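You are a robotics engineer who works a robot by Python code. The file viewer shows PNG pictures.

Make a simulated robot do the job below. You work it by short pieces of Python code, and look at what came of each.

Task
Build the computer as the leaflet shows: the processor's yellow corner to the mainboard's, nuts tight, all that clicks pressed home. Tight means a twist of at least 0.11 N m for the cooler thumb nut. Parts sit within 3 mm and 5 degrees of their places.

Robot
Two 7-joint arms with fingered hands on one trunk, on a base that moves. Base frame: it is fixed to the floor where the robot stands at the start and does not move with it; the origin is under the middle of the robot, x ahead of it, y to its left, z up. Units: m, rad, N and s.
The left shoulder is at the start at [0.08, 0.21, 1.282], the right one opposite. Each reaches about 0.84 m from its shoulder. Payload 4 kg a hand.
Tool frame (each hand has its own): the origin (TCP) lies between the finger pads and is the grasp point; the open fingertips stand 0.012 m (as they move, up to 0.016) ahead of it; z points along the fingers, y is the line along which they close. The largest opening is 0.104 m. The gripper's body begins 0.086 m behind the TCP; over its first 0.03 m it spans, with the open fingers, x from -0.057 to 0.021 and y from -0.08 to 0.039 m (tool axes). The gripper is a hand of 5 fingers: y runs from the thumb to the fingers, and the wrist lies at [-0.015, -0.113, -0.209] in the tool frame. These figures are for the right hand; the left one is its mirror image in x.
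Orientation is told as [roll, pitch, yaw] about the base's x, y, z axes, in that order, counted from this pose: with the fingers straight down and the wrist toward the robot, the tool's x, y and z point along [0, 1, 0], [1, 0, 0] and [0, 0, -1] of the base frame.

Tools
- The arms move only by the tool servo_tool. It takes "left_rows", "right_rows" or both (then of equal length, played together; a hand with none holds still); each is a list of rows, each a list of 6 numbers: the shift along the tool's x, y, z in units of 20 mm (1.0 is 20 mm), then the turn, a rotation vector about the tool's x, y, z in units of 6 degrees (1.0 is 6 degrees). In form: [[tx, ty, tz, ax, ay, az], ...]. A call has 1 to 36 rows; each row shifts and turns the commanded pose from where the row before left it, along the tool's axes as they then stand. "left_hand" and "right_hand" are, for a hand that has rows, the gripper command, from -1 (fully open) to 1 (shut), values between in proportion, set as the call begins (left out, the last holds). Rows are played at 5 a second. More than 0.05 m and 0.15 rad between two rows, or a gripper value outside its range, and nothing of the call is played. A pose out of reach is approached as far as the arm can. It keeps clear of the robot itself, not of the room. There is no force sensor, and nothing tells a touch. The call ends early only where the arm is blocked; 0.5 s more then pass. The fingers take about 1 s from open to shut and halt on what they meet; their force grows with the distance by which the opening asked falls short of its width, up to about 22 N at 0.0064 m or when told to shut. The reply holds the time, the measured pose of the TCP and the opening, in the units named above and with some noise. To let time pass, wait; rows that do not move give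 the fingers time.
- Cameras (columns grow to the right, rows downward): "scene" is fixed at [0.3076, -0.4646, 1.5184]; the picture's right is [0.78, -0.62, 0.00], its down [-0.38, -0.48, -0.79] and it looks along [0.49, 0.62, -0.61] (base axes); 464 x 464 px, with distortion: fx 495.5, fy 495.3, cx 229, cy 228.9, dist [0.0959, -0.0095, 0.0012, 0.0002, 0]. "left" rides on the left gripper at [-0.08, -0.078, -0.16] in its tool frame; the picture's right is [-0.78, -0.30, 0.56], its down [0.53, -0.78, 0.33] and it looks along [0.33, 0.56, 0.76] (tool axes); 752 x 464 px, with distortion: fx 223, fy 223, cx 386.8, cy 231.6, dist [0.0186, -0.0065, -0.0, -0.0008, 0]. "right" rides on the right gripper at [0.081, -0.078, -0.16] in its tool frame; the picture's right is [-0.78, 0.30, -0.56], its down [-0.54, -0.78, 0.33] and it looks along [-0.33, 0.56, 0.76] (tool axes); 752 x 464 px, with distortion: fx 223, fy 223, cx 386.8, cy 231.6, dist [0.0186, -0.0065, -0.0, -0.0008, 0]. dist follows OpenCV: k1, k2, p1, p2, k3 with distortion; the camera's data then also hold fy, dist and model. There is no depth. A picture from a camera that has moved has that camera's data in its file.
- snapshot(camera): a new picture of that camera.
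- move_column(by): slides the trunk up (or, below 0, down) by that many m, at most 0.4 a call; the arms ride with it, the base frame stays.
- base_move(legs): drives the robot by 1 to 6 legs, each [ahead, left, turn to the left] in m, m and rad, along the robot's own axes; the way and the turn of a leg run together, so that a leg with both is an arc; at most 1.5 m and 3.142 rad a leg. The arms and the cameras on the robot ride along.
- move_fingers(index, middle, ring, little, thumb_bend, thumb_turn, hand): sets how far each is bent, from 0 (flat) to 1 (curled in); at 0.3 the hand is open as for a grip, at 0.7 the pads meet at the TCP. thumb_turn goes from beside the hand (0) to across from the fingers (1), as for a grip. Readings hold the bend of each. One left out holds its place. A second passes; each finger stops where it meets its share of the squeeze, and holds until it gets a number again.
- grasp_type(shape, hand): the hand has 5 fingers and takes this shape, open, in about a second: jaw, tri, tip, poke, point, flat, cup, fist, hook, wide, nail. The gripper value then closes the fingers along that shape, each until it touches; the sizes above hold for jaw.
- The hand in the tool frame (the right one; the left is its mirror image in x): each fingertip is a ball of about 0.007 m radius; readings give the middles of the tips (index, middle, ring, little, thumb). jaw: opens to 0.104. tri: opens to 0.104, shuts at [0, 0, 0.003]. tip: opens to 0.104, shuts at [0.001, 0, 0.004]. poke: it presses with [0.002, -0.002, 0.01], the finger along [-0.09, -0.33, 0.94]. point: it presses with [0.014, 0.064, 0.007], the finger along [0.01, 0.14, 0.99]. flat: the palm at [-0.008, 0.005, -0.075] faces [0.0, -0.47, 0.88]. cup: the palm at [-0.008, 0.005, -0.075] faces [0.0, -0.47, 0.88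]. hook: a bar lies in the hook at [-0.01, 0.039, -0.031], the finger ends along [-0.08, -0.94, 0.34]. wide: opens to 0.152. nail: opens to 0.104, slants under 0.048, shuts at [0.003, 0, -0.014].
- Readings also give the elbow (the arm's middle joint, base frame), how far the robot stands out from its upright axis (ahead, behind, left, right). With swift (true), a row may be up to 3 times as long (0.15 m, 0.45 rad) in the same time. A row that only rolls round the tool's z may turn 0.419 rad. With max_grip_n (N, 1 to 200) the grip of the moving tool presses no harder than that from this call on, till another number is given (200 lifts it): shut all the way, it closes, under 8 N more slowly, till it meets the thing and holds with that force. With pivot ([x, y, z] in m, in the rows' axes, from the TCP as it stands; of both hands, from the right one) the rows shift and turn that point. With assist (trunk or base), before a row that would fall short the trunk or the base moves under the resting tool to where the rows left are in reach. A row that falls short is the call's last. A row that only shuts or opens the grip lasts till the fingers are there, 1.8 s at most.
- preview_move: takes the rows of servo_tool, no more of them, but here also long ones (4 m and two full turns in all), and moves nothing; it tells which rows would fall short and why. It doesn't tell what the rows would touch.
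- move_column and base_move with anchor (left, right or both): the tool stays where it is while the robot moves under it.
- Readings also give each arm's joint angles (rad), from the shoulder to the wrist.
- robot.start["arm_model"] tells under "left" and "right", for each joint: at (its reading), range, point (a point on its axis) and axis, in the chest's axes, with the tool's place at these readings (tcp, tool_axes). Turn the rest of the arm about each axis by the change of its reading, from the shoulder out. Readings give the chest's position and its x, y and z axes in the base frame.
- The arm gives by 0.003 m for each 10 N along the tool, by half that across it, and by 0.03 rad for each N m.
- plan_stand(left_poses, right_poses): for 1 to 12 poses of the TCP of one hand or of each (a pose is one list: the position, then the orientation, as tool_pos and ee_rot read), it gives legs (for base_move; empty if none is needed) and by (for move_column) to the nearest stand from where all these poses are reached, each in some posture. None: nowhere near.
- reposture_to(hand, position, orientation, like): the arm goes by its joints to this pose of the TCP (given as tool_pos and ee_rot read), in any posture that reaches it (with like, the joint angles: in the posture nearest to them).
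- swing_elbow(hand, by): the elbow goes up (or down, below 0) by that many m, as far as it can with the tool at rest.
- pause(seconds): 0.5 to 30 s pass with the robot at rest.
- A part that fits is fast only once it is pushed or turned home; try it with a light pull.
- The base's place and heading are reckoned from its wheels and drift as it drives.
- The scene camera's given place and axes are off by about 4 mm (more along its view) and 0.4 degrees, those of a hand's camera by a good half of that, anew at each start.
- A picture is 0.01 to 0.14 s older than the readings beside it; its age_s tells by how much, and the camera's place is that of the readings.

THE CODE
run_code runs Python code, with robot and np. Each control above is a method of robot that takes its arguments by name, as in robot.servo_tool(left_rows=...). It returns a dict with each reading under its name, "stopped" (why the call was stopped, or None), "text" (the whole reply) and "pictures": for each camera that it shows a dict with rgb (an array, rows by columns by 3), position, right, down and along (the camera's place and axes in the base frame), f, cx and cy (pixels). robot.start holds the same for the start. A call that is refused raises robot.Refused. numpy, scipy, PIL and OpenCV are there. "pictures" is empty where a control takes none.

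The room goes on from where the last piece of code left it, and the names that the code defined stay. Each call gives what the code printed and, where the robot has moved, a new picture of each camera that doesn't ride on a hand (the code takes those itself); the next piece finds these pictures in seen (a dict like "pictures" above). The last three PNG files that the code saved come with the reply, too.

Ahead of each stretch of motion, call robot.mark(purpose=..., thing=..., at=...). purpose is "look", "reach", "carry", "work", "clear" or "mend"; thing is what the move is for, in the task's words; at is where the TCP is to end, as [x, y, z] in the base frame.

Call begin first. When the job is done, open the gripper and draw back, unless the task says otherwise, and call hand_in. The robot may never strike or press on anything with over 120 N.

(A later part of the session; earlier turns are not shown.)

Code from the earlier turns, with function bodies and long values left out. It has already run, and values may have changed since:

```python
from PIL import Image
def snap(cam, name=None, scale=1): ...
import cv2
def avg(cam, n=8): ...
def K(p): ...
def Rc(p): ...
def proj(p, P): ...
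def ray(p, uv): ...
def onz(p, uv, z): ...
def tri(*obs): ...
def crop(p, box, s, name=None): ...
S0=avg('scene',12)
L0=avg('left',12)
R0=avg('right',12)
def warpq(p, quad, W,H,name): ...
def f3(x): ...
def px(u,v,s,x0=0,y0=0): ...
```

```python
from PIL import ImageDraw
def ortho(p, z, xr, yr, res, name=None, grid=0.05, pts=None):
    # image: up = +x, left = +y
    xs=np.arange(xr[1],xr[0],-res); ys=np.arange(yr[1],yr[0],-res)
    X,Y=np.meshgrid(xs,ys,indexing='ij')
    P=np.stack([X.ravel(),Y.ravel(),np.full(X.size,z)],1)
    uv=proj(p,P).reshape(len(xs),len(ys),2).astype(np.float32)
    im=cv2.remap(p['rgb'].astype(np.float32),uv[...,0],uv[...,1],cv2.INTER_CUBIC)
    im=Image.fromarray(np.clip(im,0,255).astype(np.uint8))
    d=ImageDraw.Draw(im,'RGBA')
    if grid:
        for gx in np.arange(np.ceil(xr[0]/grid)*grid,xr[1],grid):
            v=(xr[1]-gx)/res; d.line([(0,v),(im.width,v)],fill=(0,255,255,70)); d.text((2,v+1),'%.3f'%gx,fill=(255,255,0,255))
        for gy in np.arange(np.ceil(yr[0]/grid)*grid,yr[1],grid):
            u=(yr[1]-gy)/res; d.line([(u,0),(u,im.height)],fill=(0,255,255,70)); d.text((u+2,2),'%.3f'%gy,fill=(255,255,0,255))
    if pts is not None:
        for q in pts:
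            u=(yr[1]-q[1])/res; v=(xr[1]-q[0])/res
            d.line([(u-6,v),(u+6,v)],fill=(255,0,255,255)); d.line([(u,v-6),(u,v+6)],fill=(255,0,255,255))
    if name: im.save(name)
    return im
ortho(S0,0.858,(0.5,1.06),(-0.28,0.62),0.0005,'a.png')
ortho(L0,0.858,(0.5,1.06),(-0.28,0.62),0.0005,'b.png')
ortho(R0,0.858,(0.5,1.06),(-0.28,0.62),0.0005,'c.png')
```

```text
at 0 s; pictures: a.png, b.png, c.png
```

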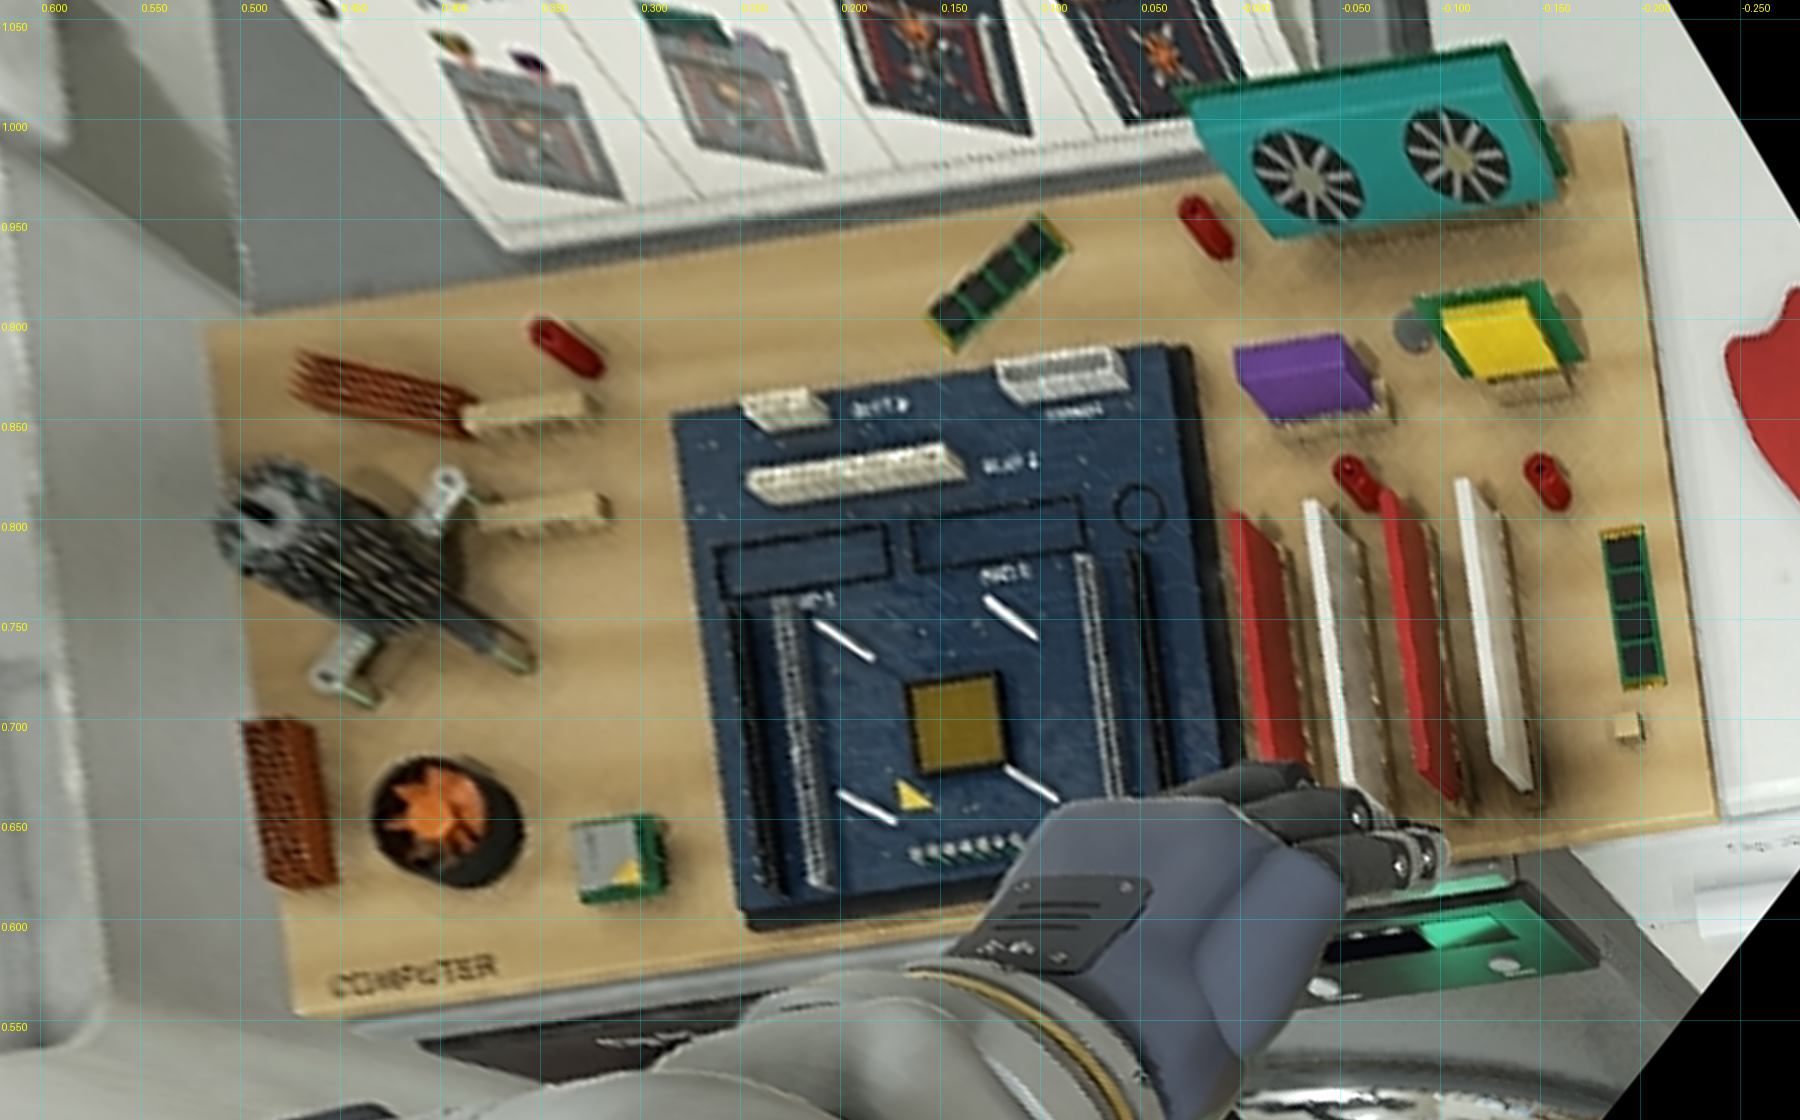

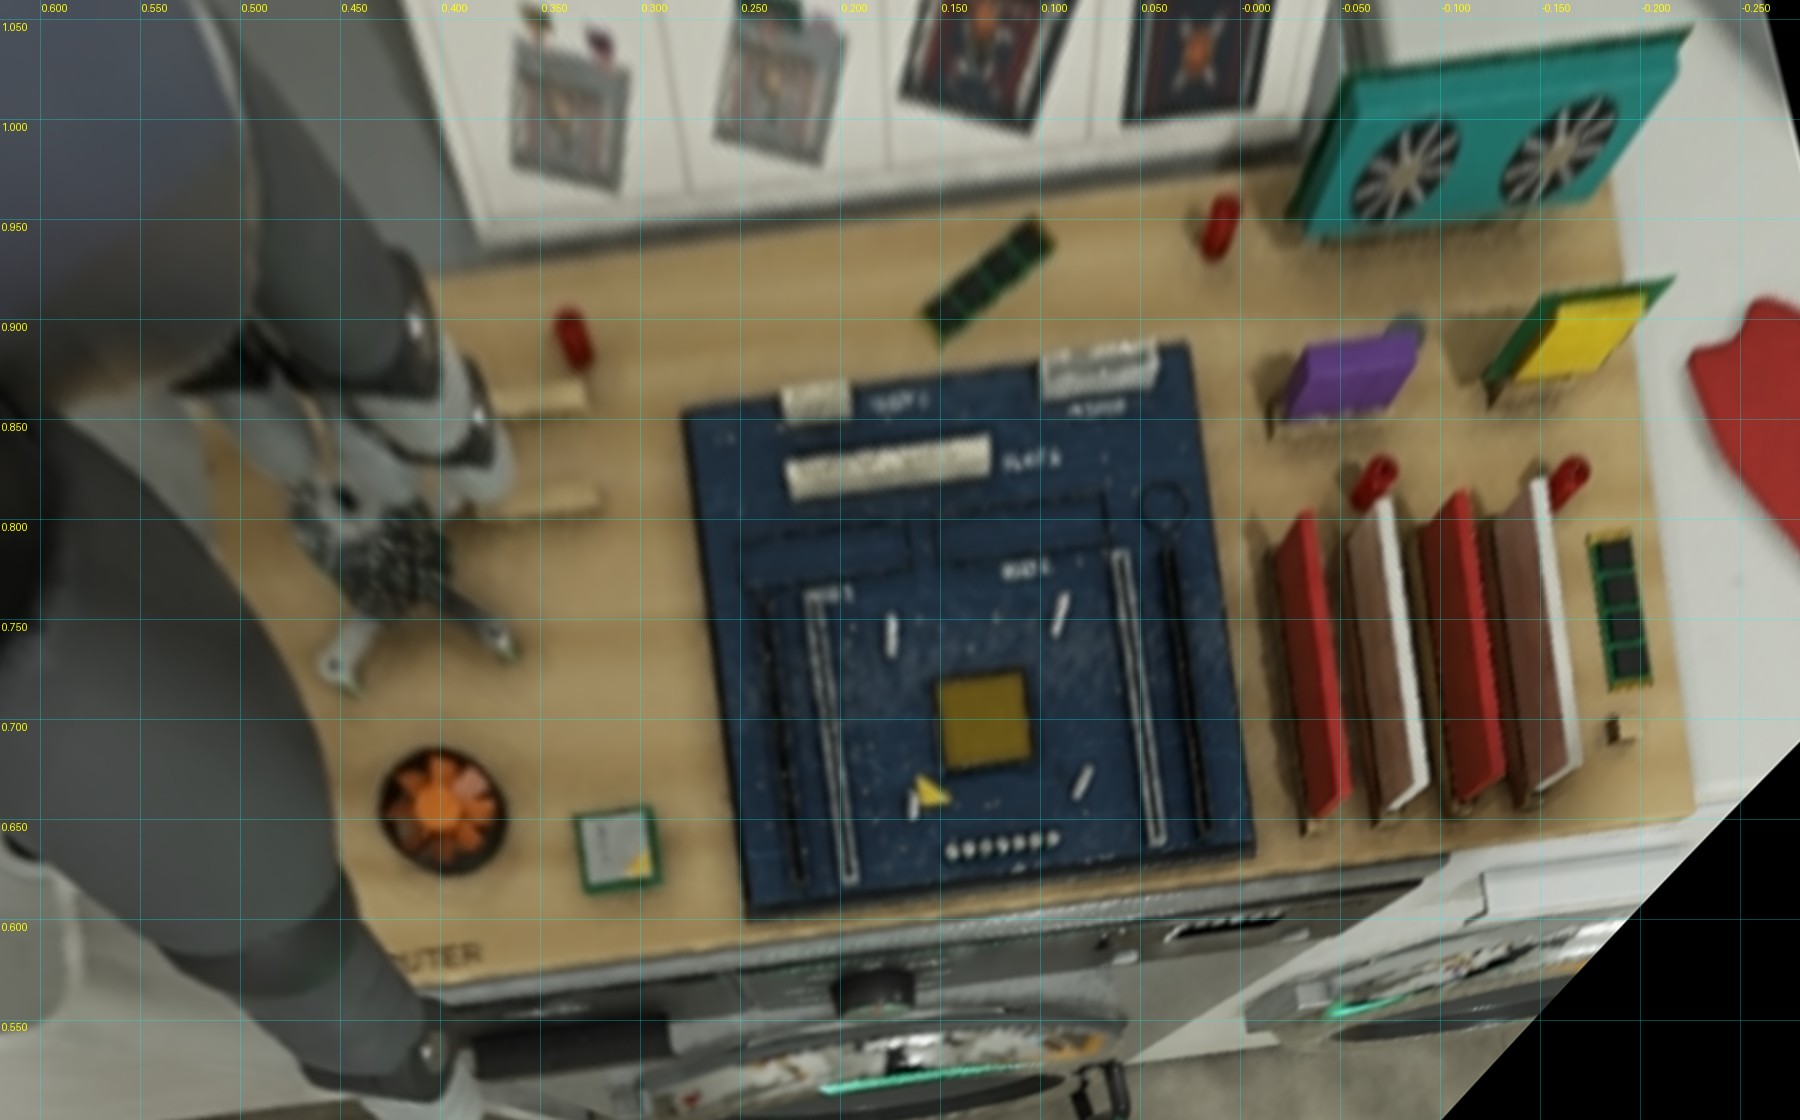

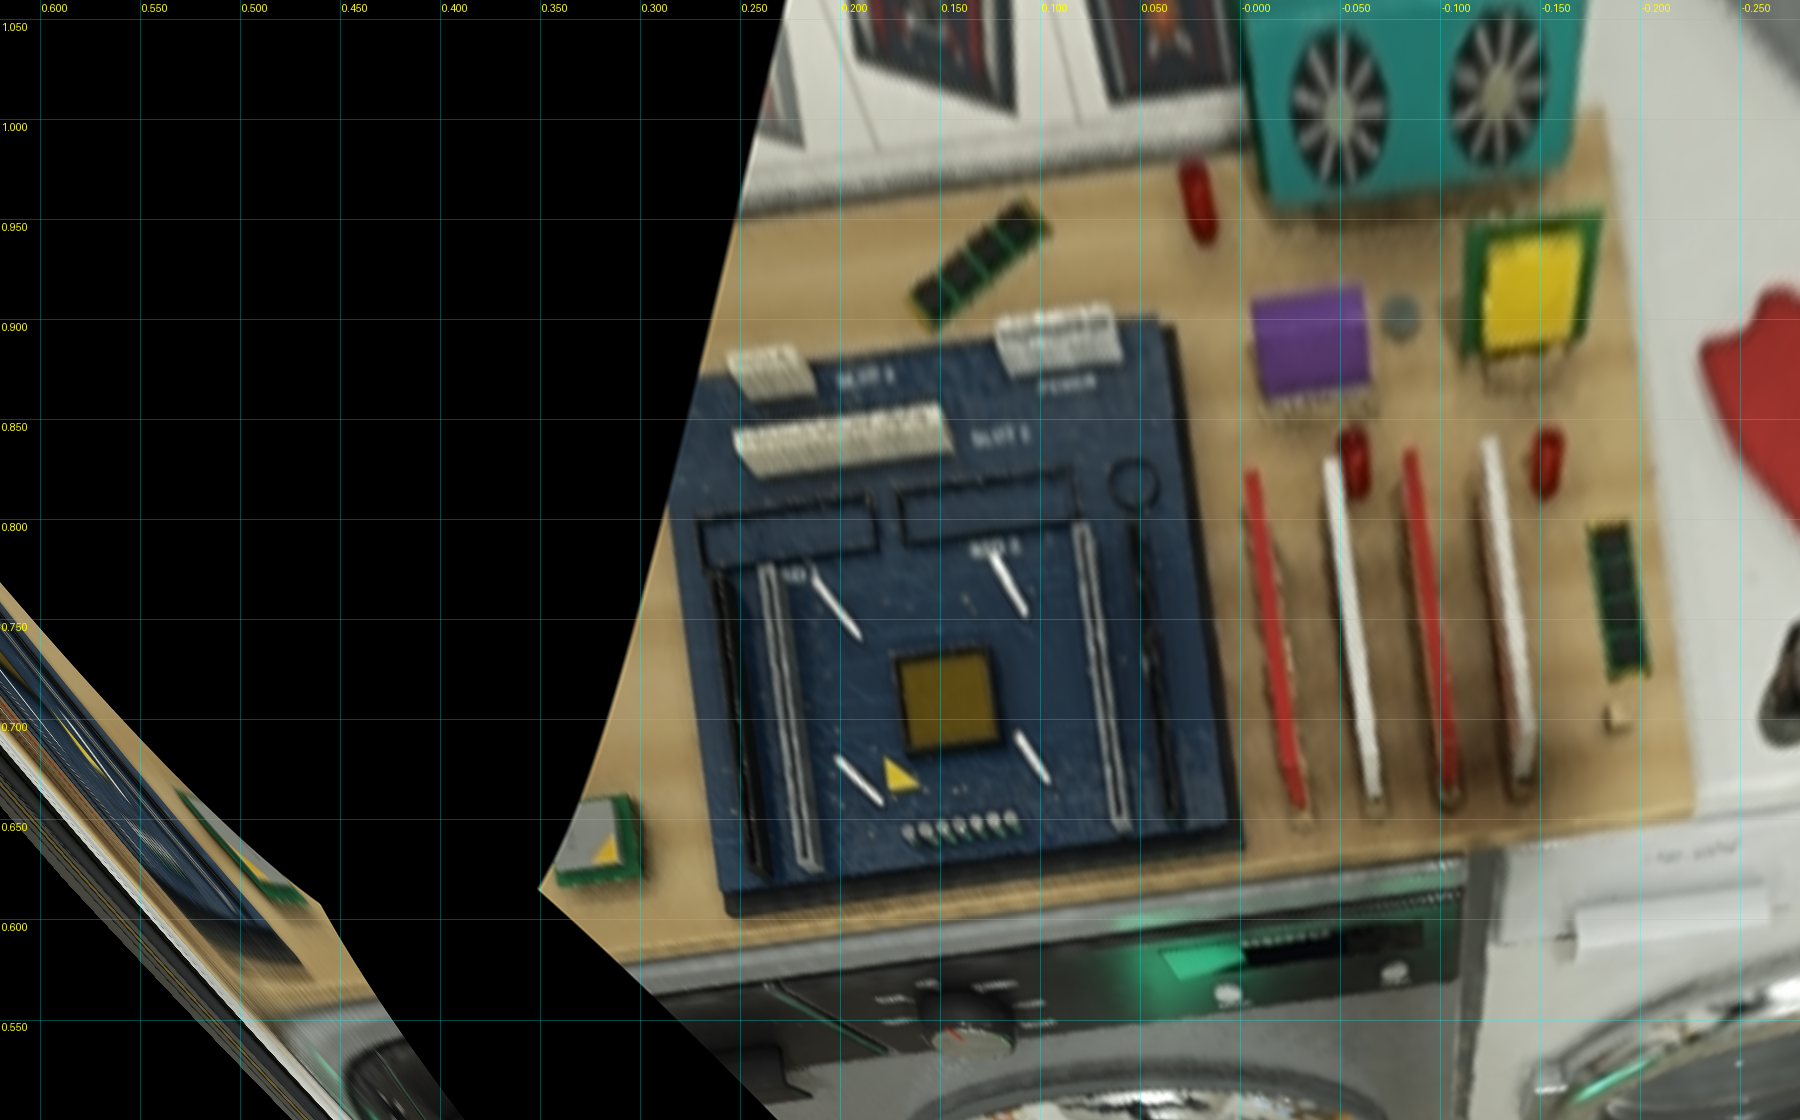

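```python
from scipy.spatial.transform import Rotation as Rot
from scipy.optimize import least_squares
AM=robot.start['arm_model']
R_0=np.array([[0,1,0],[1,0,0],[0,0,-1]],float).T
def rpy2R(rpy): return Rot.from_euler('xyz',rpy).as_matrix()@R_0
def R2rpy(R): return Rot.from_matrix(R@R_0.T).as_euler('xyz')
def rodr(a,t):
    Kx=np.array([[0,-a[2],a[1]],[a[2],0,-a[0]],[-a[1],a[0],0]]); return np.eye(3)+np.sin(t)*Kx+(1-np.cos(t))*Kx@Kx
def fk(hand,q,full=False):
    m=AM[hand]; R=np.eye(3); t=np.zeros(3); P=[];A=[]
    for i in range(7):
        a=np.array(m['axis'][i]); a=a/np.linalg.norm(a); p=np.array(m['point'][i])
        P.append(R@p+t); A.append(R@a)
        Ri=rodr(a,q[i]-m['at'][i]); t=t+R@(p-Ri@p); R=R@Ri
    pos=R@np.array(m['tcp'])+t; Rt=R@np.array(m['tool_axes']).T
    return (pos,Rt,np.array(P),np.array(A)) if full else (pos,Rt)
for h in ('left','right'):
    pos,Rt,P,A=fk(h,robot.start[h+'_joint angles'],True)
    print(pos+robot.start['chest position'],R2rpy(Rt), np.linalg.norm(P[3]-P[1]),np.linalg.norm(P[5]-P[3]))
# shelf, leaflet, door
print('leaflet TL',tri((S0,px(781,187,3)),(L0,px(585,226,2))))
print('leaflet BL',tri((S0,px(652,550,3)),(L0,px(745,386,2))))
print('door handle',tri((L0,px(1225,535,2)),(R0,px(478,530,2))))
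print('knob',tri((L0,px(1018,545,2)),(R0,px(255,283,2))))
print('base', onz(R0,[px(250,697,2),px(390,740,2),px(418,850,2)],0.2), onz(R0,[px(250,697,2),px(390,740,2),px(418,850,2)],0.3))
print('base', onz(L0,[px(1390,730,2),px(1240,775,2),px(1215,880,2)],0.2), onz(L0,[px(1390,730,2),px(1240,775,2),px(1215,880,2)],0.3))
print('machine foot', onz(R0,[px(130,398,2),px(525,548,2)],0.0))
for z in (1.25,1.3,1.35): print(z,'shelf S',f3(onz(S0,[px(620,5,3),px(1390,175,3)],z)),'L',f3(onz(L0,[px(355,285,2),px(545,2,2)],z)),'R',f3(onz(R0,[px(1325,258,2),px(1170,2,2)],z)))
```

```text
[0.52922723 0.26030202 1.16063914] [ 0.00046838 -0.00680907  0.00037038] 0.30070947733595715 0.3007278005801625
[ 0.45620985 -0.18093416  1.08515617] [ 0.00037767 -0.00572399 -0.00046273] 0.3006511934200903 0.3006380027142941
leaflet TL (array([1.09185945, 0.39975273, 1.11046374]), [array([-0., -0.]), array([0., 0.])])
leaflet BL (array([0.94869102, 0.38241344, 0.84695296]), [array([ 0.7, -1.4]), array([0.9, 0.9])])
door handle (array([ 0.5376259 , -0.0377911 ,  0.48778141]), [array([0. , 0.1]), array([ 0.1, -0.1])])
knob (array([0.57590775, 0.18343662, 0.7745566 ]), [array([0.2, 0.8]), array([ 1.2, -0.4])])
base [[ 0.25500229  0.08967208  0.2       ]
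 [ 0.25532214 -0.10248006  0.2       ]
 [ 0.13949811 -0.22803509  0.2       ]] [[ 0.26701434  0.07148858  0.3       ]
 [ 0.26730352 -0.1022423   0.3       ]
 [ 0.16258333 -0.21576061  0.3       ]]
base [[ 0.2535434  -0.09059025  0.2       ]
 [ 0.25113713  0.10728627  0.2       ]
 [ 0.14272596  0.22488688  0.2       ]] [[ 0.27167409 -0.0664087   0.3       ]
 [ 0.26948341  0.11373853  0.3       ]
 [ 0.17078564  0.2208024   0.3       ]]
machine foot [[ 0.58210432  0.59946156  0.        ]
 [ 0.6480804  -0.10522869  0.        ]]
1.25 shelf S [[ 0.9713  0.4407  1.25  ]
 [ 1.066  -0.0846  1.25  ]] L [[1.1044 0.6601 1.25  ]
 [1.155  0.264  1.25  ]] R [[ 0.5052 -0.2019  1.25  ]
 [ 0.5469 -0.1484  1.25  ]]
1.3 shelf S [[ 0.8477  0.2721  1.3   ]
 [ 0.9247 -0.1554  1.3   ]] L [[0.6139 0.2964 1.3   ]
 [0.6262 0.1999 1.3   ]] R [[ 1.4103 -0.9406  1.3   ]
 [ 1.754  -0.4991  1.3   ]]
1.35 shelf S [[ 0.724   0.1034  1.35  ]
 [ 0.7834 -0.2262  1.35  ]] L [[ 0.1233 -0.0673  1.35  ]
 [ 0.0973  0.1359  1.35  ]] R [[ 2.3153 -1.6794  1.35  ]
 [ 2.961  -0.8498  1.35  ]]
at 0 s; pictures: none, as the robot has not moved
```

```python
def ik(hand,pos,R,q0,iters=60):
    m=AM[hand]; lo=np.array(m['range'])[:,0]+0.02; hi=np.array(m['range'])[:,1]-0.02
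    q=np.clip(np.array(q0,float),lo,hi)
    for it in range(iters):
        p,Rt,P,A=fk(hand,q,True)
        e=np.r_[pos-p,0.3*Rot.from_matrix(R@Rt.T).as_rotvec()]
        if np.linalg.norm(e)<3e-4: return q,True
        J=np.r_[np.cross(A,p-P).T,0.3*A.T]
        free=np.ones(7,bool)
        for k in range(3):
            Jf=J*free
            dq=Jf.T@np.linalg.solve(Jf@Jf.T+1e-4*np.eye(6),e)
            bad=((q<=lo+1e-6)&(dq<0))|((q>=hi-1e-6)&(dq>0))
            if not bad.any(): break
            free&=~bad
        dq*=min(1,0.3/np.abs(dq).max())
        q=np.clip(q+dq,lo,hi)
    return q,False
TH=np.radians(8.0)
U=np.array([np.cos(TH),np.sin(TH),0]); V=np.array([-np.sin(TH),np.cos(TH),0])
def uv(P): P=np.array(P,float); return np.array([P[0]*U[0]+P[1]*U[1],P[0]*V[0]+P[1]*V[1]])
pts={'cpu':(0.632,0.308,0.87),'sock':(0.695,0.133,0.87),'cooler':(0.762,0.41,0.9),'fan':(0.652,0.395,0.865),'nutL':(0.885,0.33,0.865),'nutF':(0.942,0.012,0.865),'nutM':(0.812,-0.065,0.865),'nutR':(0.812,-0.16,0.865),'coin':(0.897,-0.085,0.86),'ssdF':(0.92,0.125,0.86),'ssdR':(0.755,-0.195,0.86),'hsN':(0.655,0.47,0.86),'hsF':(0.86,0.42,0.86),'gpu':(0.96,-0.1,0.91),'ram4':(0.73,-0.14,0.885),
 'sNL':(0.648,0.167,0.9),'sNR':(0.659,0.087,0.9),'sFL':(0.728,0.178,0.9),'sFR':(0.739,0.098,0.9)}
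for k,v in pts.items(): print(k,f3(uv(v)))
def yawrange(hand,P,stand,zc):
    a=uv(P); pos=np.array([a[0]-stand[0]-0.003,a[1]-stand[1],P[2]-zc])
    s=1 if hand=='right' else -1
    q,ok=ik(hand,pos,rpy2R([0,0,0.3*s]),robot.start[hand+'_joint angles'],200)
    if not ok: return None
    out=[]
    for d in (-1,1):
        qq=q.copy(); y=0.3*s
        while abs(y)<4.5:
            q2,ok=ik(hand,pos,rpy2R([0,0,y+d*0.1]),qq)
            if not ok: break
            qq=q2;y+=d*0.1
        out.append(round(np.degrees(y)))
    return out
for zc in (1.28,1.18):
  for stand in ((0.23,0.03),):
    print(zc,stand)
    for k,v in pts.items():
        print('  ',k,'L',yawrange('left',v,stand,zc),'R',yawrange('right',v,stand,zc))
```

```text
cpu [0.6687 0.217 ]
sock [0.7067 0.035 ]
cooler [0.8116 0.3   ]
fan [0.7006 0.3004]
nutL [0.9223 0.2036]
nutF [ 0.9345 -0.1192]
nutM [ 0.7951 -0.1774]
nutR [ 0.7818 -0.2715]
coin [ 0.8764 -0.209 ]
ssdF [ 0.9284 -0.0043]
ssdR [ 0.7205 -0.2982]
hsN [0.714  0.3743]
hsF [0.9101 0.2962]
gpu [ 0.9367 -0.2326]
ram4 [ 0.7034 -0.2402]
sNL [0.6649 0.0752]
sNR [ 0.6647 -0.0056]
sFL [0.7457 0.0749]
sFR [ 0.7454 -0.0058]
1.28 (0.23, 0.03)
   cpu L [-212, 201] R [-57, 138]
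   sock L [-201, 143] R [-138, 183]
   cooler L [-103, 132] R None
   fan L [-189, 201] R [-11, 97]
   nutL L [-52, 57] R None
   nutF L None R [-52, 46]
   nutM L [-74, 6] R [-132, 120]
   nutR L None R [-149, 109]
   coin L None R [-86, 69]
   ssdF L [-34, 6] R [-29, 46]
   ssdR L None R [-195, 166]
   hsN L [-166, 195] R None
   hsF L [-46, 74] R None
   gpu L None R [-69, 40]
   ram4 L [-97, 11] R [-201, 189]
   sNL L [-229, 172] R [-143, 223]
   sNR L [-223, 149] R [-166, 229]
   sFL L [-166, 143] R [-97, 143]
   sFR L [-143, 103] R [-138, 166]
1.18 (0.23, 0.03)
   cpu L [-223, 206] R [-69, 149]
   sock L [-218, 155] R [-155, 218]
   cooler L [-120, 149] R [11, 57]
   fan L [-201, 206] R [-23, 109]
   nutL L [-63, 74] R None
   nutF L None R [-63, 63]
   nutM L [-92, 23] R [-155, 143]
   nutR L None R [-172, 138]
   coin L None R [-103, 80]
   ssdF L [-57, 29] R [-46, 63]
   ssdR L [-80, -11] R [-206, 178]
   hsN L [-178, 206] R None
   hsF L [-63, 86] R None
   gpu L None R [-80, 52]
   ram4 L [-109, 23] R [-206, 201]
   sNL L [-235, 178] R [-149, 229]
   sNR L [-229, 155] R [-172, 235]
   sFL L [-201, 155] R [-109, 155]
   sFR L [-160, 115] R [-149, 201]
at 0 s; pictures: none, as the robot has not moved
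```

```python
robot.mark(purpose='reach',thing='processor',at=[0.632,0.308,0.87])
r=robot.base_move(legs=[[0.2275,0.046,0.14]])
print(r['text'])
ST=r
S1=avg('scene',10); L1=avg('left',10); R1=avg('right',10)
crop(L1,(0,0,752,464),2,'a.png'); crop(R1,(0,0,752,464),2,'b.png')
```

```text
t: 2.4
left_tool_pos: [0.7154, 0.3943, 1.1564]
left_ee_rot: [-0.001, 0.004, 0.139]
left_gripper_width: 0.1038
left_shape: jaw
left_bend: [0.3, 0.3, 0.3, 0.3, 0.3, 0.97]
left_fingertips: [[-0.0056, 0.0576, 0.003], [0.0116, 0.0587, 0.0041], [0.0289, 0.0604, -0.0001], [0.0436, 0.0576, -0.0191], [-0.0001, -0.0586, 0.002]]
left_joint angles: [0.517, 0.997, -0.415, 1.754, 0.483, -1.97, 0.197]
left_elbow: [0.4634, 0.4358, 1.1055]
right_tool_pos: [0.7049, -0.0527, 1.083]
right_ee_rot: [-0.002, 0.004, 0.137]
right_gripper_width: 0.1039
right_shape: jaw
right_bend: [0.3, 0.3, 0.3, 0.3, 0.3, 0.97]
right_fingertips: [[0.0058, 0.0585, 0.0033], [-0.0113, 0.0592, 0.004], [-0.028, 0.0593, -0.0003], [-0.0438, 0.0571, -0.0188], [-0.0001, -0.0586, 0.0019]]
right_joint angles: [0.183, 0.581, -0.271, 2.101, 0.099, -2.016, 0.168]
right_elbow: [0.4788, -0.1471, 1.0206]
trunk travel left (down, up): [-0.657, 0.183]
robot x, y, heading: [0.2242, 0.0626, 0.137]
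stands out: [0.61, 0.27, 0.402, 0.293]
chest position: [0.2266, 0.0651, 1.2816]
chest axes: [[0.9905, 0.1375, -0.0037], [-0.1375, 0.9905, -0.0006], [0.0036, 0.0011, 1.0]]
at 2 s; pictures: scene, a.png, b.png
```

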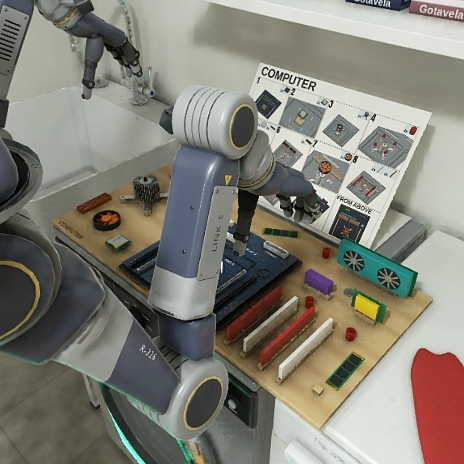

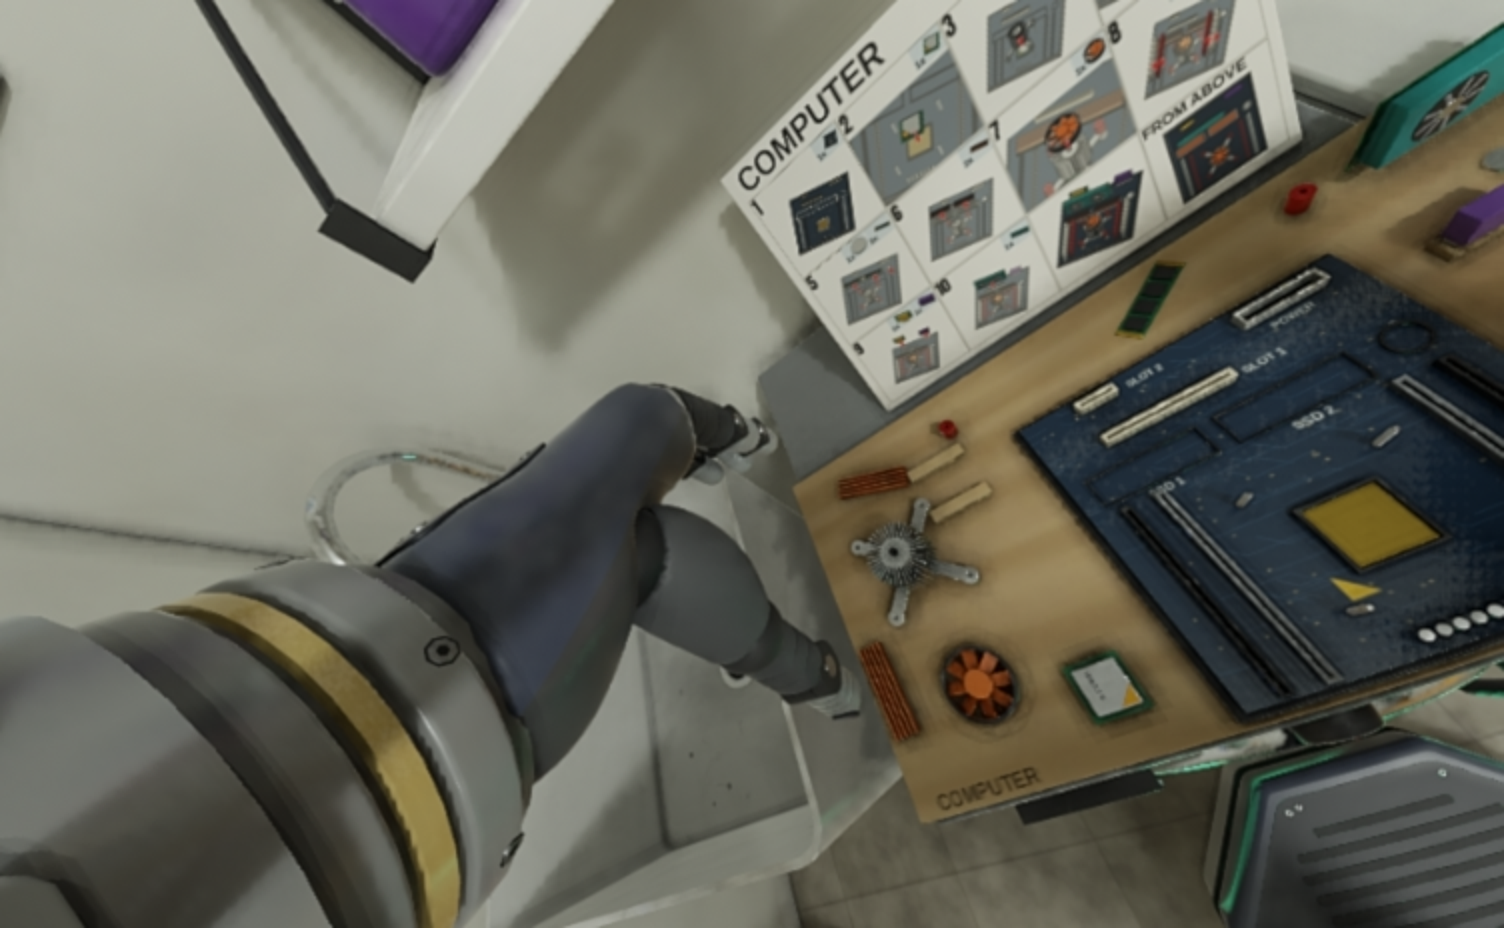

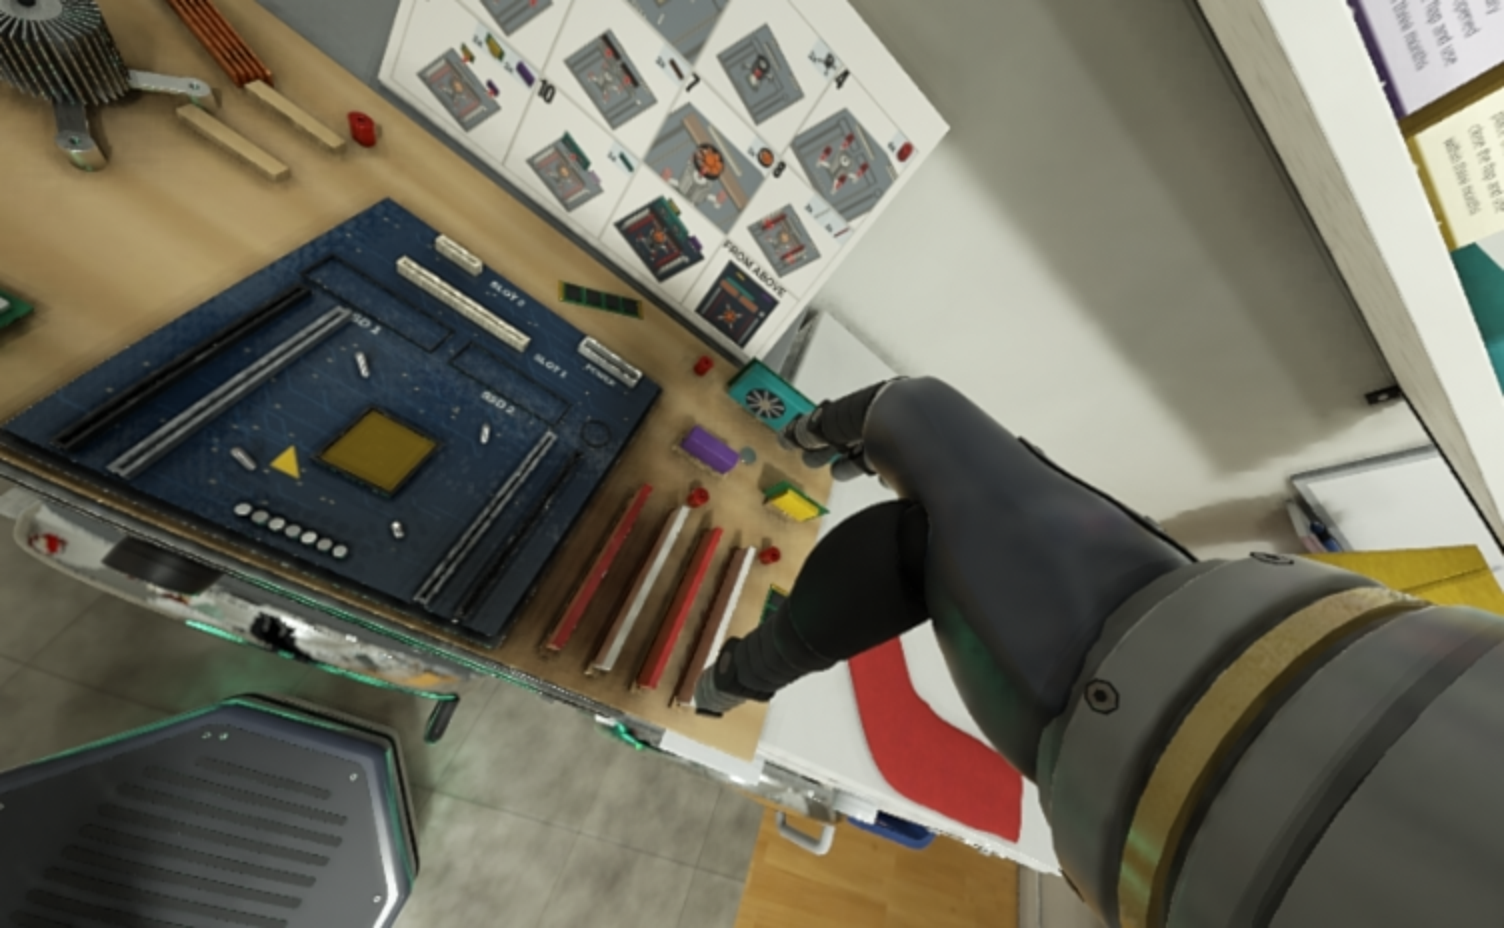

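```python
RB=np.array([U,V,[0,0,1.]])   # base -> board frame
def toB(p,cam,epoch=1):
    q=dict(p)
    for k in ('position','right','down','along'): q[k]=RB@np.array(p[k],float)
    # orthonormalise
    M=np.array([q['right'],q['down'],q['along']]); u_,s_,vt=np.linalg.svd(M); M=u_@vt
    q['right'],q['down'],q['along']=M
    q['cam']=cam; q['epoch']=epoch; q['R0']=M.copy(); q['p0']=q['position'].copy()
    return q
IM={'S0':toB(S0,'scene',0),'L0':toB(L0,'left',0),'R0':toB(R0,'right',0),'S1':toB(S1,'scene',0),'L1':toB(L1,'left'),'R1':toB(R1,'right')}
a=IM['L1'];b=IM['R1']
print('tri',tri((a,px(1352,590,2)),(b,px(287,464,2))))
print('SSD2',tri((a,px(1313,416,2)),(b,px(499,403,2))))
print('slot2',tri((a,px(1145,375,2)),(b,px(508,293,2))))
print('sock',tri((a,px(1368,523,2)),(b,px(378,451,2))))
print('leafBL',tri((a,px(888,409,2)),(b,px(379,78,2))))
print('leafBR',tri((a,px(1302,142,2)),(b,px(753,360,2))))
print('leafTR',tri((IM['S0'],px(1296,340,3)),(b,px(949,128,2))))
print('leafTL',tri((IM['S0'],px(781,187,3)),(a,px(722,180,2))))
ortho(a,0.868,(0.6,0.98),(-0.12,0.42),0.00035,'a.png')
ortho(b,0.868,(0.6,0.98),(-0.34,0.2),0.00035,'b.png')
```

```text
tri (array([0.67330056, 0.06575534, 0.87345322]), [array([-0.3, -0.6]), array([-0.7,  0.4])])
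SSD2 (array([0.77502014, 0.00407832, 0.87561308]), [array([-0.2, -0.6]), array([-0.6,  0.3])])
slot2 (array([0.86195286, 0.05358878, 0.87873709]), [array([-0.2, -1. ]), array([-1. ,  0.5])])
sock (array([0.70231844, 0.03532527, 0.88096626]), [array([-0. , -0.1]), array([-0.1,  0. ])])
leafBL (array([0.99037484, 0.24712768, 0.85772155]), [array([-0.1, -0.3]), array([-0.3,  0.2])])
leafBR (array([ 0.97784137, -0.15687623,  0.87180686]), [array([ 0.4, -4.1]), array([-2.3,  1.3])])
leafTR (array([ 1.1453998 , -0.17198503,  1.11165047]), [array([ 0.1, -1.4]), array([-0.8,  1.6])])
leafTL (array([1.13945992, 0.24593332, 1.10960471]), [array([ 0. , -0.1]), array([0.1, 0.2])])
at 2 s; pictures: a.png, b.png
```

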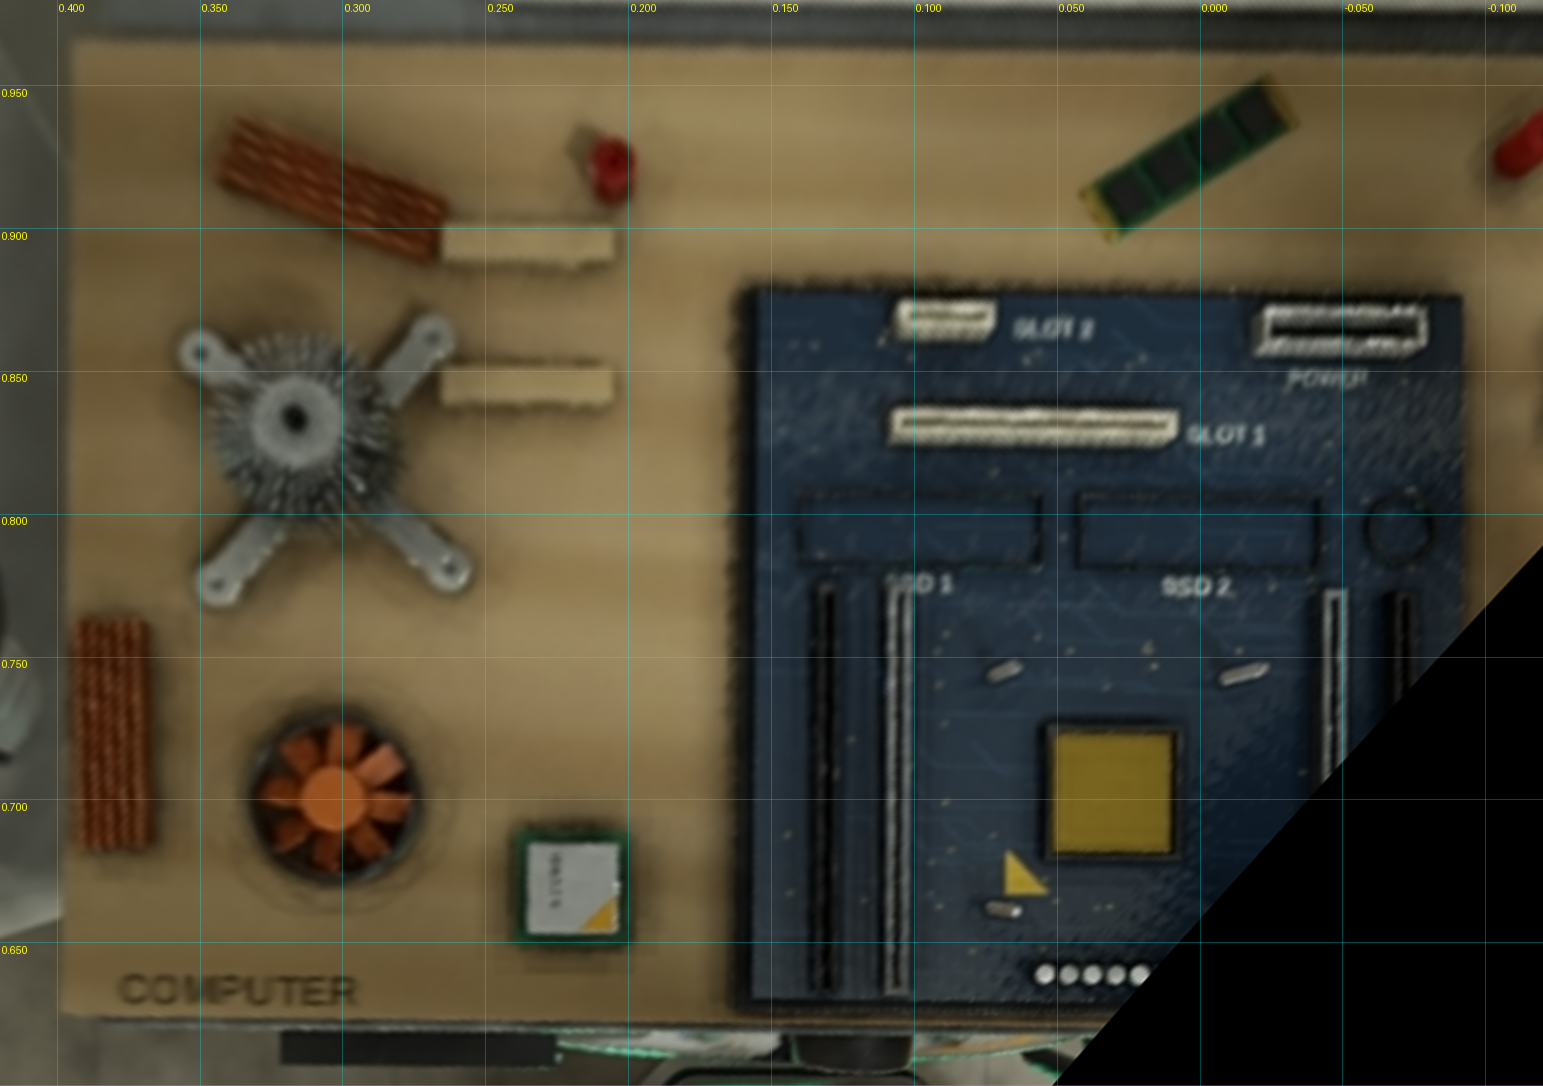

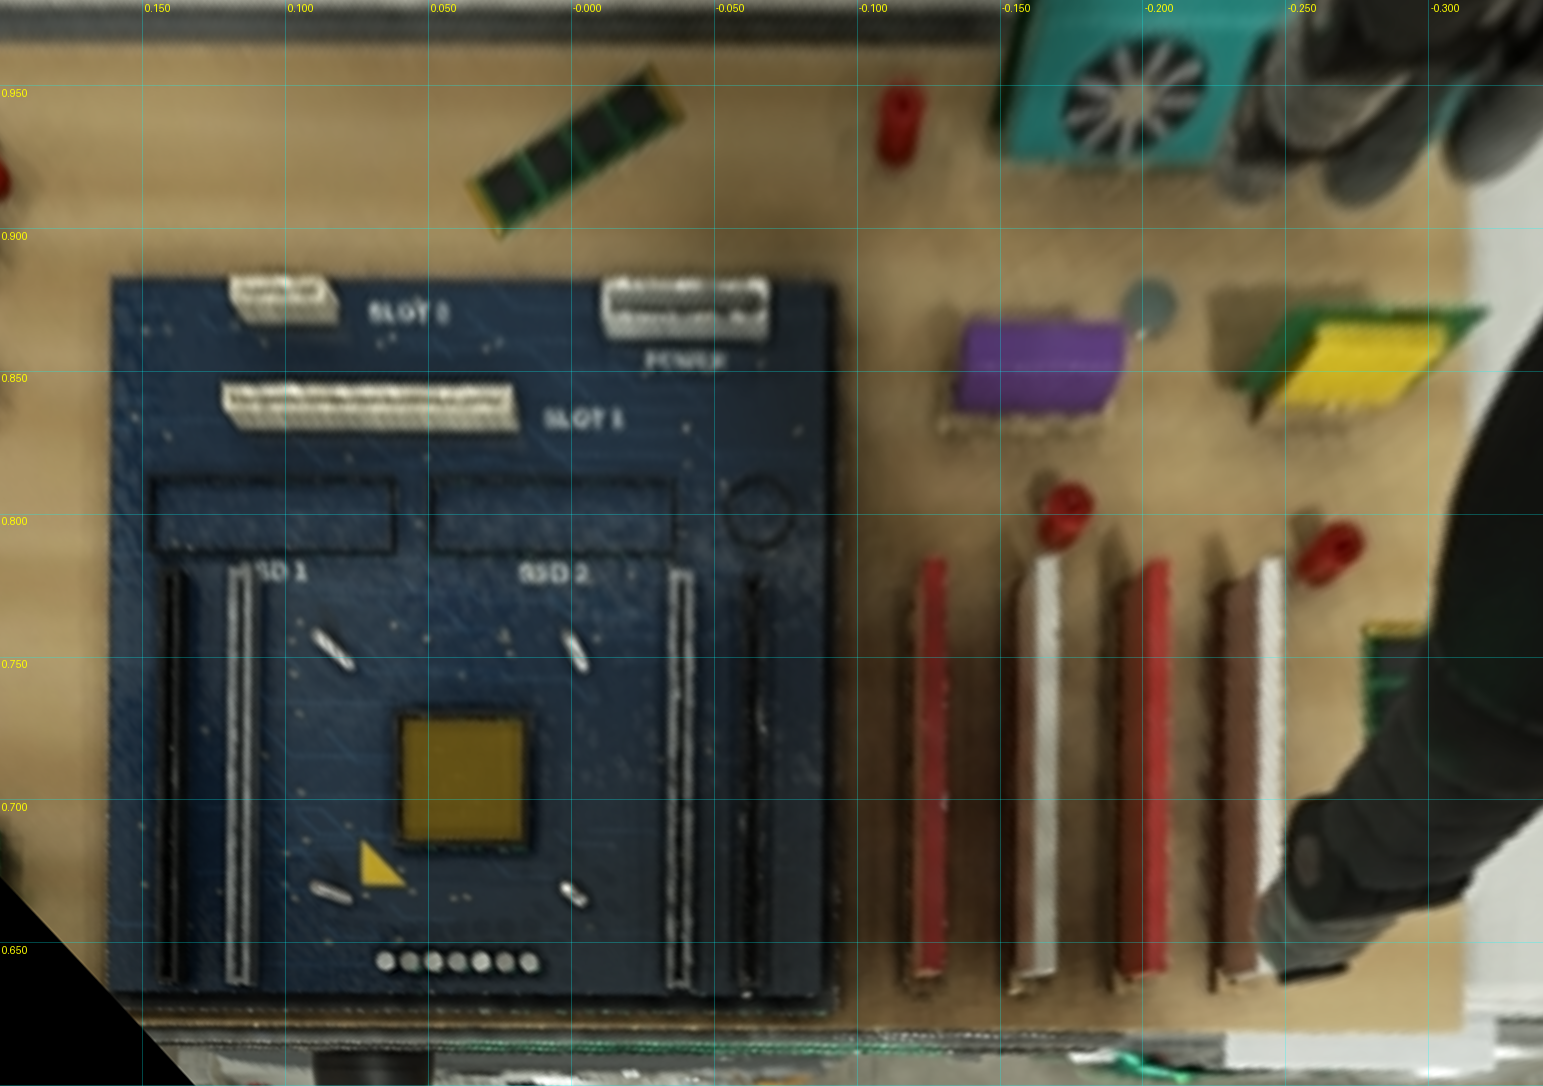

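```python
ps=[robot.snapshot(camera='left')['pictures']['left'] for i in range(8)]
print(np.array([np.r_[p['position'],p['along']] for p in ps]).std(0), ps[0]['position'])
print(robot.snapshot(camera='left')['text'])
def patch(p,X,e1,e2,half,res):
    n=int(round(half/res)); s=np.arange(-n,n+1)*res
    A,B=np.meshgrid(s,s,indexing='ij')
    P=X+A.reshape(-1,1)*e1+B.reshape(-1,1)*e2
    dep=(P-p['position'])@p['along']
    if dep.min()<0.03: return None
    c=(P-p['position'])@Rc(p).T
    if (np.hypot(c[:,0],c[:,1])/c[:,2]).max()>2.3: return None
    w=proj(p,P).reshape(len(s),len(s),2).astype(np.float32)
    H,W=p['rgb'].shape[:2]
    if w[...,0].min()<1 or w[...,1].min()<1 or w[...,0].max()>W-2 or w[...,1].max()>H-2: return None
    return cv2.remap(p['rgb'].astype(np.float32),w[...,0],w[...,1],cv2.INTER_CUBIC)
def gsd(p,X,e1,e2):
    J=(proj(p,[X+1e-3*e1,X+1e-3*e2])-proj(p,X))/1e-3
    return 1/np.linalg.svd(J)[1][-1]
def prep(a,sig):
    g=a.mean(2)
    return cv2.GaussianBlur(g,(0,0),sig)-cv2.GaussianBlur(g,(0,0),max(10,sig*4))
def onplane(p,uv_,X,n):
    d=ray(p,uv_)[0]; return p['position']+d*((X-p['position'])@n)/(d@n)
def match(F,p,search=0.008,res=0.0004):
    pr=IM[F['ref']]; e1,e2=F['e1'],F['e2']; n=np.cross(e1,e2)
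    X=onplane(pr,F['obs'][F['ref']],F['X'],n)
    T=patch(pr,X,e1,e2,F['half'],res); I=patch(p,X,e1,e2,F['half']+search,res)
    if T is None or I is None: return None
    g1,g2=gsd(pr,X,e1,e2),gsd(p,X,e1,e2); g=max(g1,g2)
    T=prep(T,max(0.6,0.5*np.sqrt(g*g-g1*g1+0.3*g*g)/res)); I=prep(I,max(0.6,0.5*np.sqrt(g*g-g2*g2+0.3*g*g)/res))
    C=cv2.matchTemplate(I,T,cv2.TM_CCOEFF_NORMED)
    i,j=np.unravel_index(C.argmax(),C.shape)
    if i in(0,C.shape[0]-1) or j in (0,C.shape[1]-1): return None
    di=0.5*(C[i-1,j]-C[i+1,j])/(C[i-1,j]-2*C[i,j]+C[i+1,j]); dj=0.5*(C[i,j-1]-C[i,j+1])/(C[i,j-1]-2*C[i,j]+C[i,j+1])
    c=(C.shape[0]-1)/2
    d=np.array([i+di-c,j+dj-c])*res
    return proj(p,X+d[0]*e1+d[1]*e2)[0],C[i,j],d
EX,EY,EZ=np.eye(3)
FE={}
def addF(name,ref,X,plane,half,e1=EX,e2=EY,z=None):
    X=np.array(X,float); w=proj(IM[ref],X)[0]
    if z is not None: X=onz(IM[ref],w,z)[0]
    FE[name]=dict(X=X,ref=ref,plane=plane,half=half,e1=e1,e2=e2,obs={ref:w})
zm=0.874
addF('tri','R1',(0.676,0.067,0.868),'mb',0.010,z=zm)
addF('ssd2','L1',(0.775,0.001,0.868),'mb',0.014,z=zm)
addF('slot1','L1',(0.828,-0.011,0.868),'mb',0.012,z=zm)
addF('slot2','L1',(0.865,0.049,0.868),'mb',0.013,z=zm)
addF('power','L1',(0.8465,-0.045,0.868),'mb',0.009,z=zm)
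addF('ssd1','L1',(0.775,0.091,0.868),'mb',0.007,z=zm)
addF('sock','R1',(0.707,0.038,0.868),'sock',0.026,z=zm+0.003)
addF('caps','R1',(0.643,0.062,0.868),'caps',0.007,z=zm+0.008)
addF('comp1','L1',(0.633,0.36,0.868),'wood',0.015,z=0.857)
addF('comp2','L1',(0.633,0.31,0.868),'wood',0.015,z=0.857)
addF('ssdFa','R1',(0.915,0.018,0.868),'ssd',0.02,z=0.860)
addF('ssdFb','R1',(0.938,-0.02,0.868),'ssd',0.02,z=0.860)
addF('coin','R1',(0.872,-0.202,0.868),'coin',0.008,z=0.860)
addF('ring','R1',(0.8,-0.066,0.868),'ring',0.016,z=zm+0.002)
addF('cpu','L1',(0.669,0.219,0.868),'cpu',0.018,z=0.872)
addF('ssdR','S0',(0.72,-0.298,0.858),'ssd',0.025,z=0.860)
BL=np.array([0.990,0.247,0.857]);TL=np.array([1.1395,0.246,1.1096]);TR=np.array([1.14,-0.17,1.11])
le1=(TL-BL)/np.linalg.norm(TL-BL); le2=np.array([0,1.,0])
for i,a_ in enumerate((0.045,0.125,0.21)):
    for j,b_ in enumerate((0.055,0.155,0.255,0.355)):
        addF('lf%d%d'%(i,j),'S0',BL+a_*le1-b_*le2,'leaf',0.04,le1,le2)
del FE['lf03']
def matchall(names,search=0.008,thr=0.75,verbose=True):
    for nm in names:
        s=''
        for k,F in FE.items():
            if nm==F['ref']: continue
            F['obs'].pop(nm,None)
            if F.get('gone') is not None and IM[nm].get('seq',0)>F['gone']: continue
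            m=match(F,IM[nm],search,0.0004 if F['half']<0.03 else 0.0008)
            if m is not None and m[1]>thr:
                F['obs'][nm]=m[0]; s+=' %s(%.2f %.1f %.1f)'%(k,m[1],m[2][0]*1e3,m[2][1]*1e3)
        if verbose: print(nm,s)
matchall(['S0','L0','R0','L1','R1'],0.012,0.7)
```

```text
[0.00000000e+00 0.00000000e+00 0.00000000e+00 1.11022302e-16
 5.55111512e-17 1.11022302e-16] [0.6505 0.3043 1.3162]
taken
S0  tri(0.90 -7.6 -9.0) slot1(0.80 -4.2 -6.8) slot2(0.76 -4.9 -6.9) power(0.93 -3.5 -7.8) ssd1(0.90 -4.8 -7.1) caps(0.90 -7.3 -8.6) comp1(0.78 -8.7 -10.4) comp2(0.71 -9.1 -8.7) ssdFa(0.78 -8.5 -8.8) ssdFb(0.84 -8.7 -9.0) ring(0.73 -7.4 -8.6) cpu(0.74 -8.7 -9.9)
L0  tri(0.76 -3.6 -4.5) ssd2(0.94 -1.2 -1.7) slot1(0.91 -2.0 -1.2) slot2(0.85 -2.5 -1.8) power(0.95 -1.9 -5.8) ssd1(0.96 -1.3 -1.9) sock(0.87 -3.8 -2.2) caps(0.95 -3.1 -10.6) comp2(0.78 -0.6 -2.6) ssdFa(0.91 -7.3 -2.3) ssdFb(0.92 -6.9 -3.3) ring(0.71 -5.5 -0.3) cpu(0.94 -1.8 -2.3) ssdR(0.92 0.0 9.4) lf00(0.91 2.1 3.2) lf01(0.91 1.0 3.7) lf02(0.90 0.1 4.4) lf10(0.92 1.2 1.8) lf11(0.94 0.1 2.4) lf12(0.87 -1.1 2.7) lf13(0.90 -1.9 3.6) lf20(0.93 0.2 0.6) lf21(0.94 -1.0 1.0) lf22(0.90 -1.8 1.6)
R0  tri(0.97 0.4 0.3) slot1(0.91 4.2 1.2) slot2(0.82 3.9 1.9) power(0.96 4.4 1.4) ssd1(0.72 4.0 9.1) sock(0.87 -0.2 0.4) caps(0.88 -0.1 0.7) ssdFa(0.89 0.1 0.5) ssdFb(0.90 0.7 -1.2) coin(0.71 -10.1 5.0) ring(0.78 -0.5 0.0) ssdR(0.90 4.9 8.3)
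L1  tri(0.92 -1.9 -1.2) ssdFa(0.90 -4.7 -0.4) ssdFb(0.93 -5.1 -0.4) lf00(0.92 4.6 5.4) lf01(0.92 3.2 6.0) lf02(0.90 1.8 6.6) lf10(0.93 3.4 4.0) lf11(0.94 2.1 4.6) lf12(0.89 0.5 4.8) lf20(0.94 2.2 2.6) lf21(0.94 0.8 3.0)
R1  ssd2(0.94 3.3 0.9) slot1(0.95 4.0 0.8) slot2(0.89 3.9 1.4) power(0.96 4.3 0.7) ssd1(0.97 2.8 1.7) lf01(0.93 6.9 5.9) lf02(0.92 6.2 6.6) lf12(0.91 5.3 5.4) lf13(0.91 4.8 6.2) lf23(0.93 4.3 5.0)
at 2 s; pictures: none, as the robot has not moved
```

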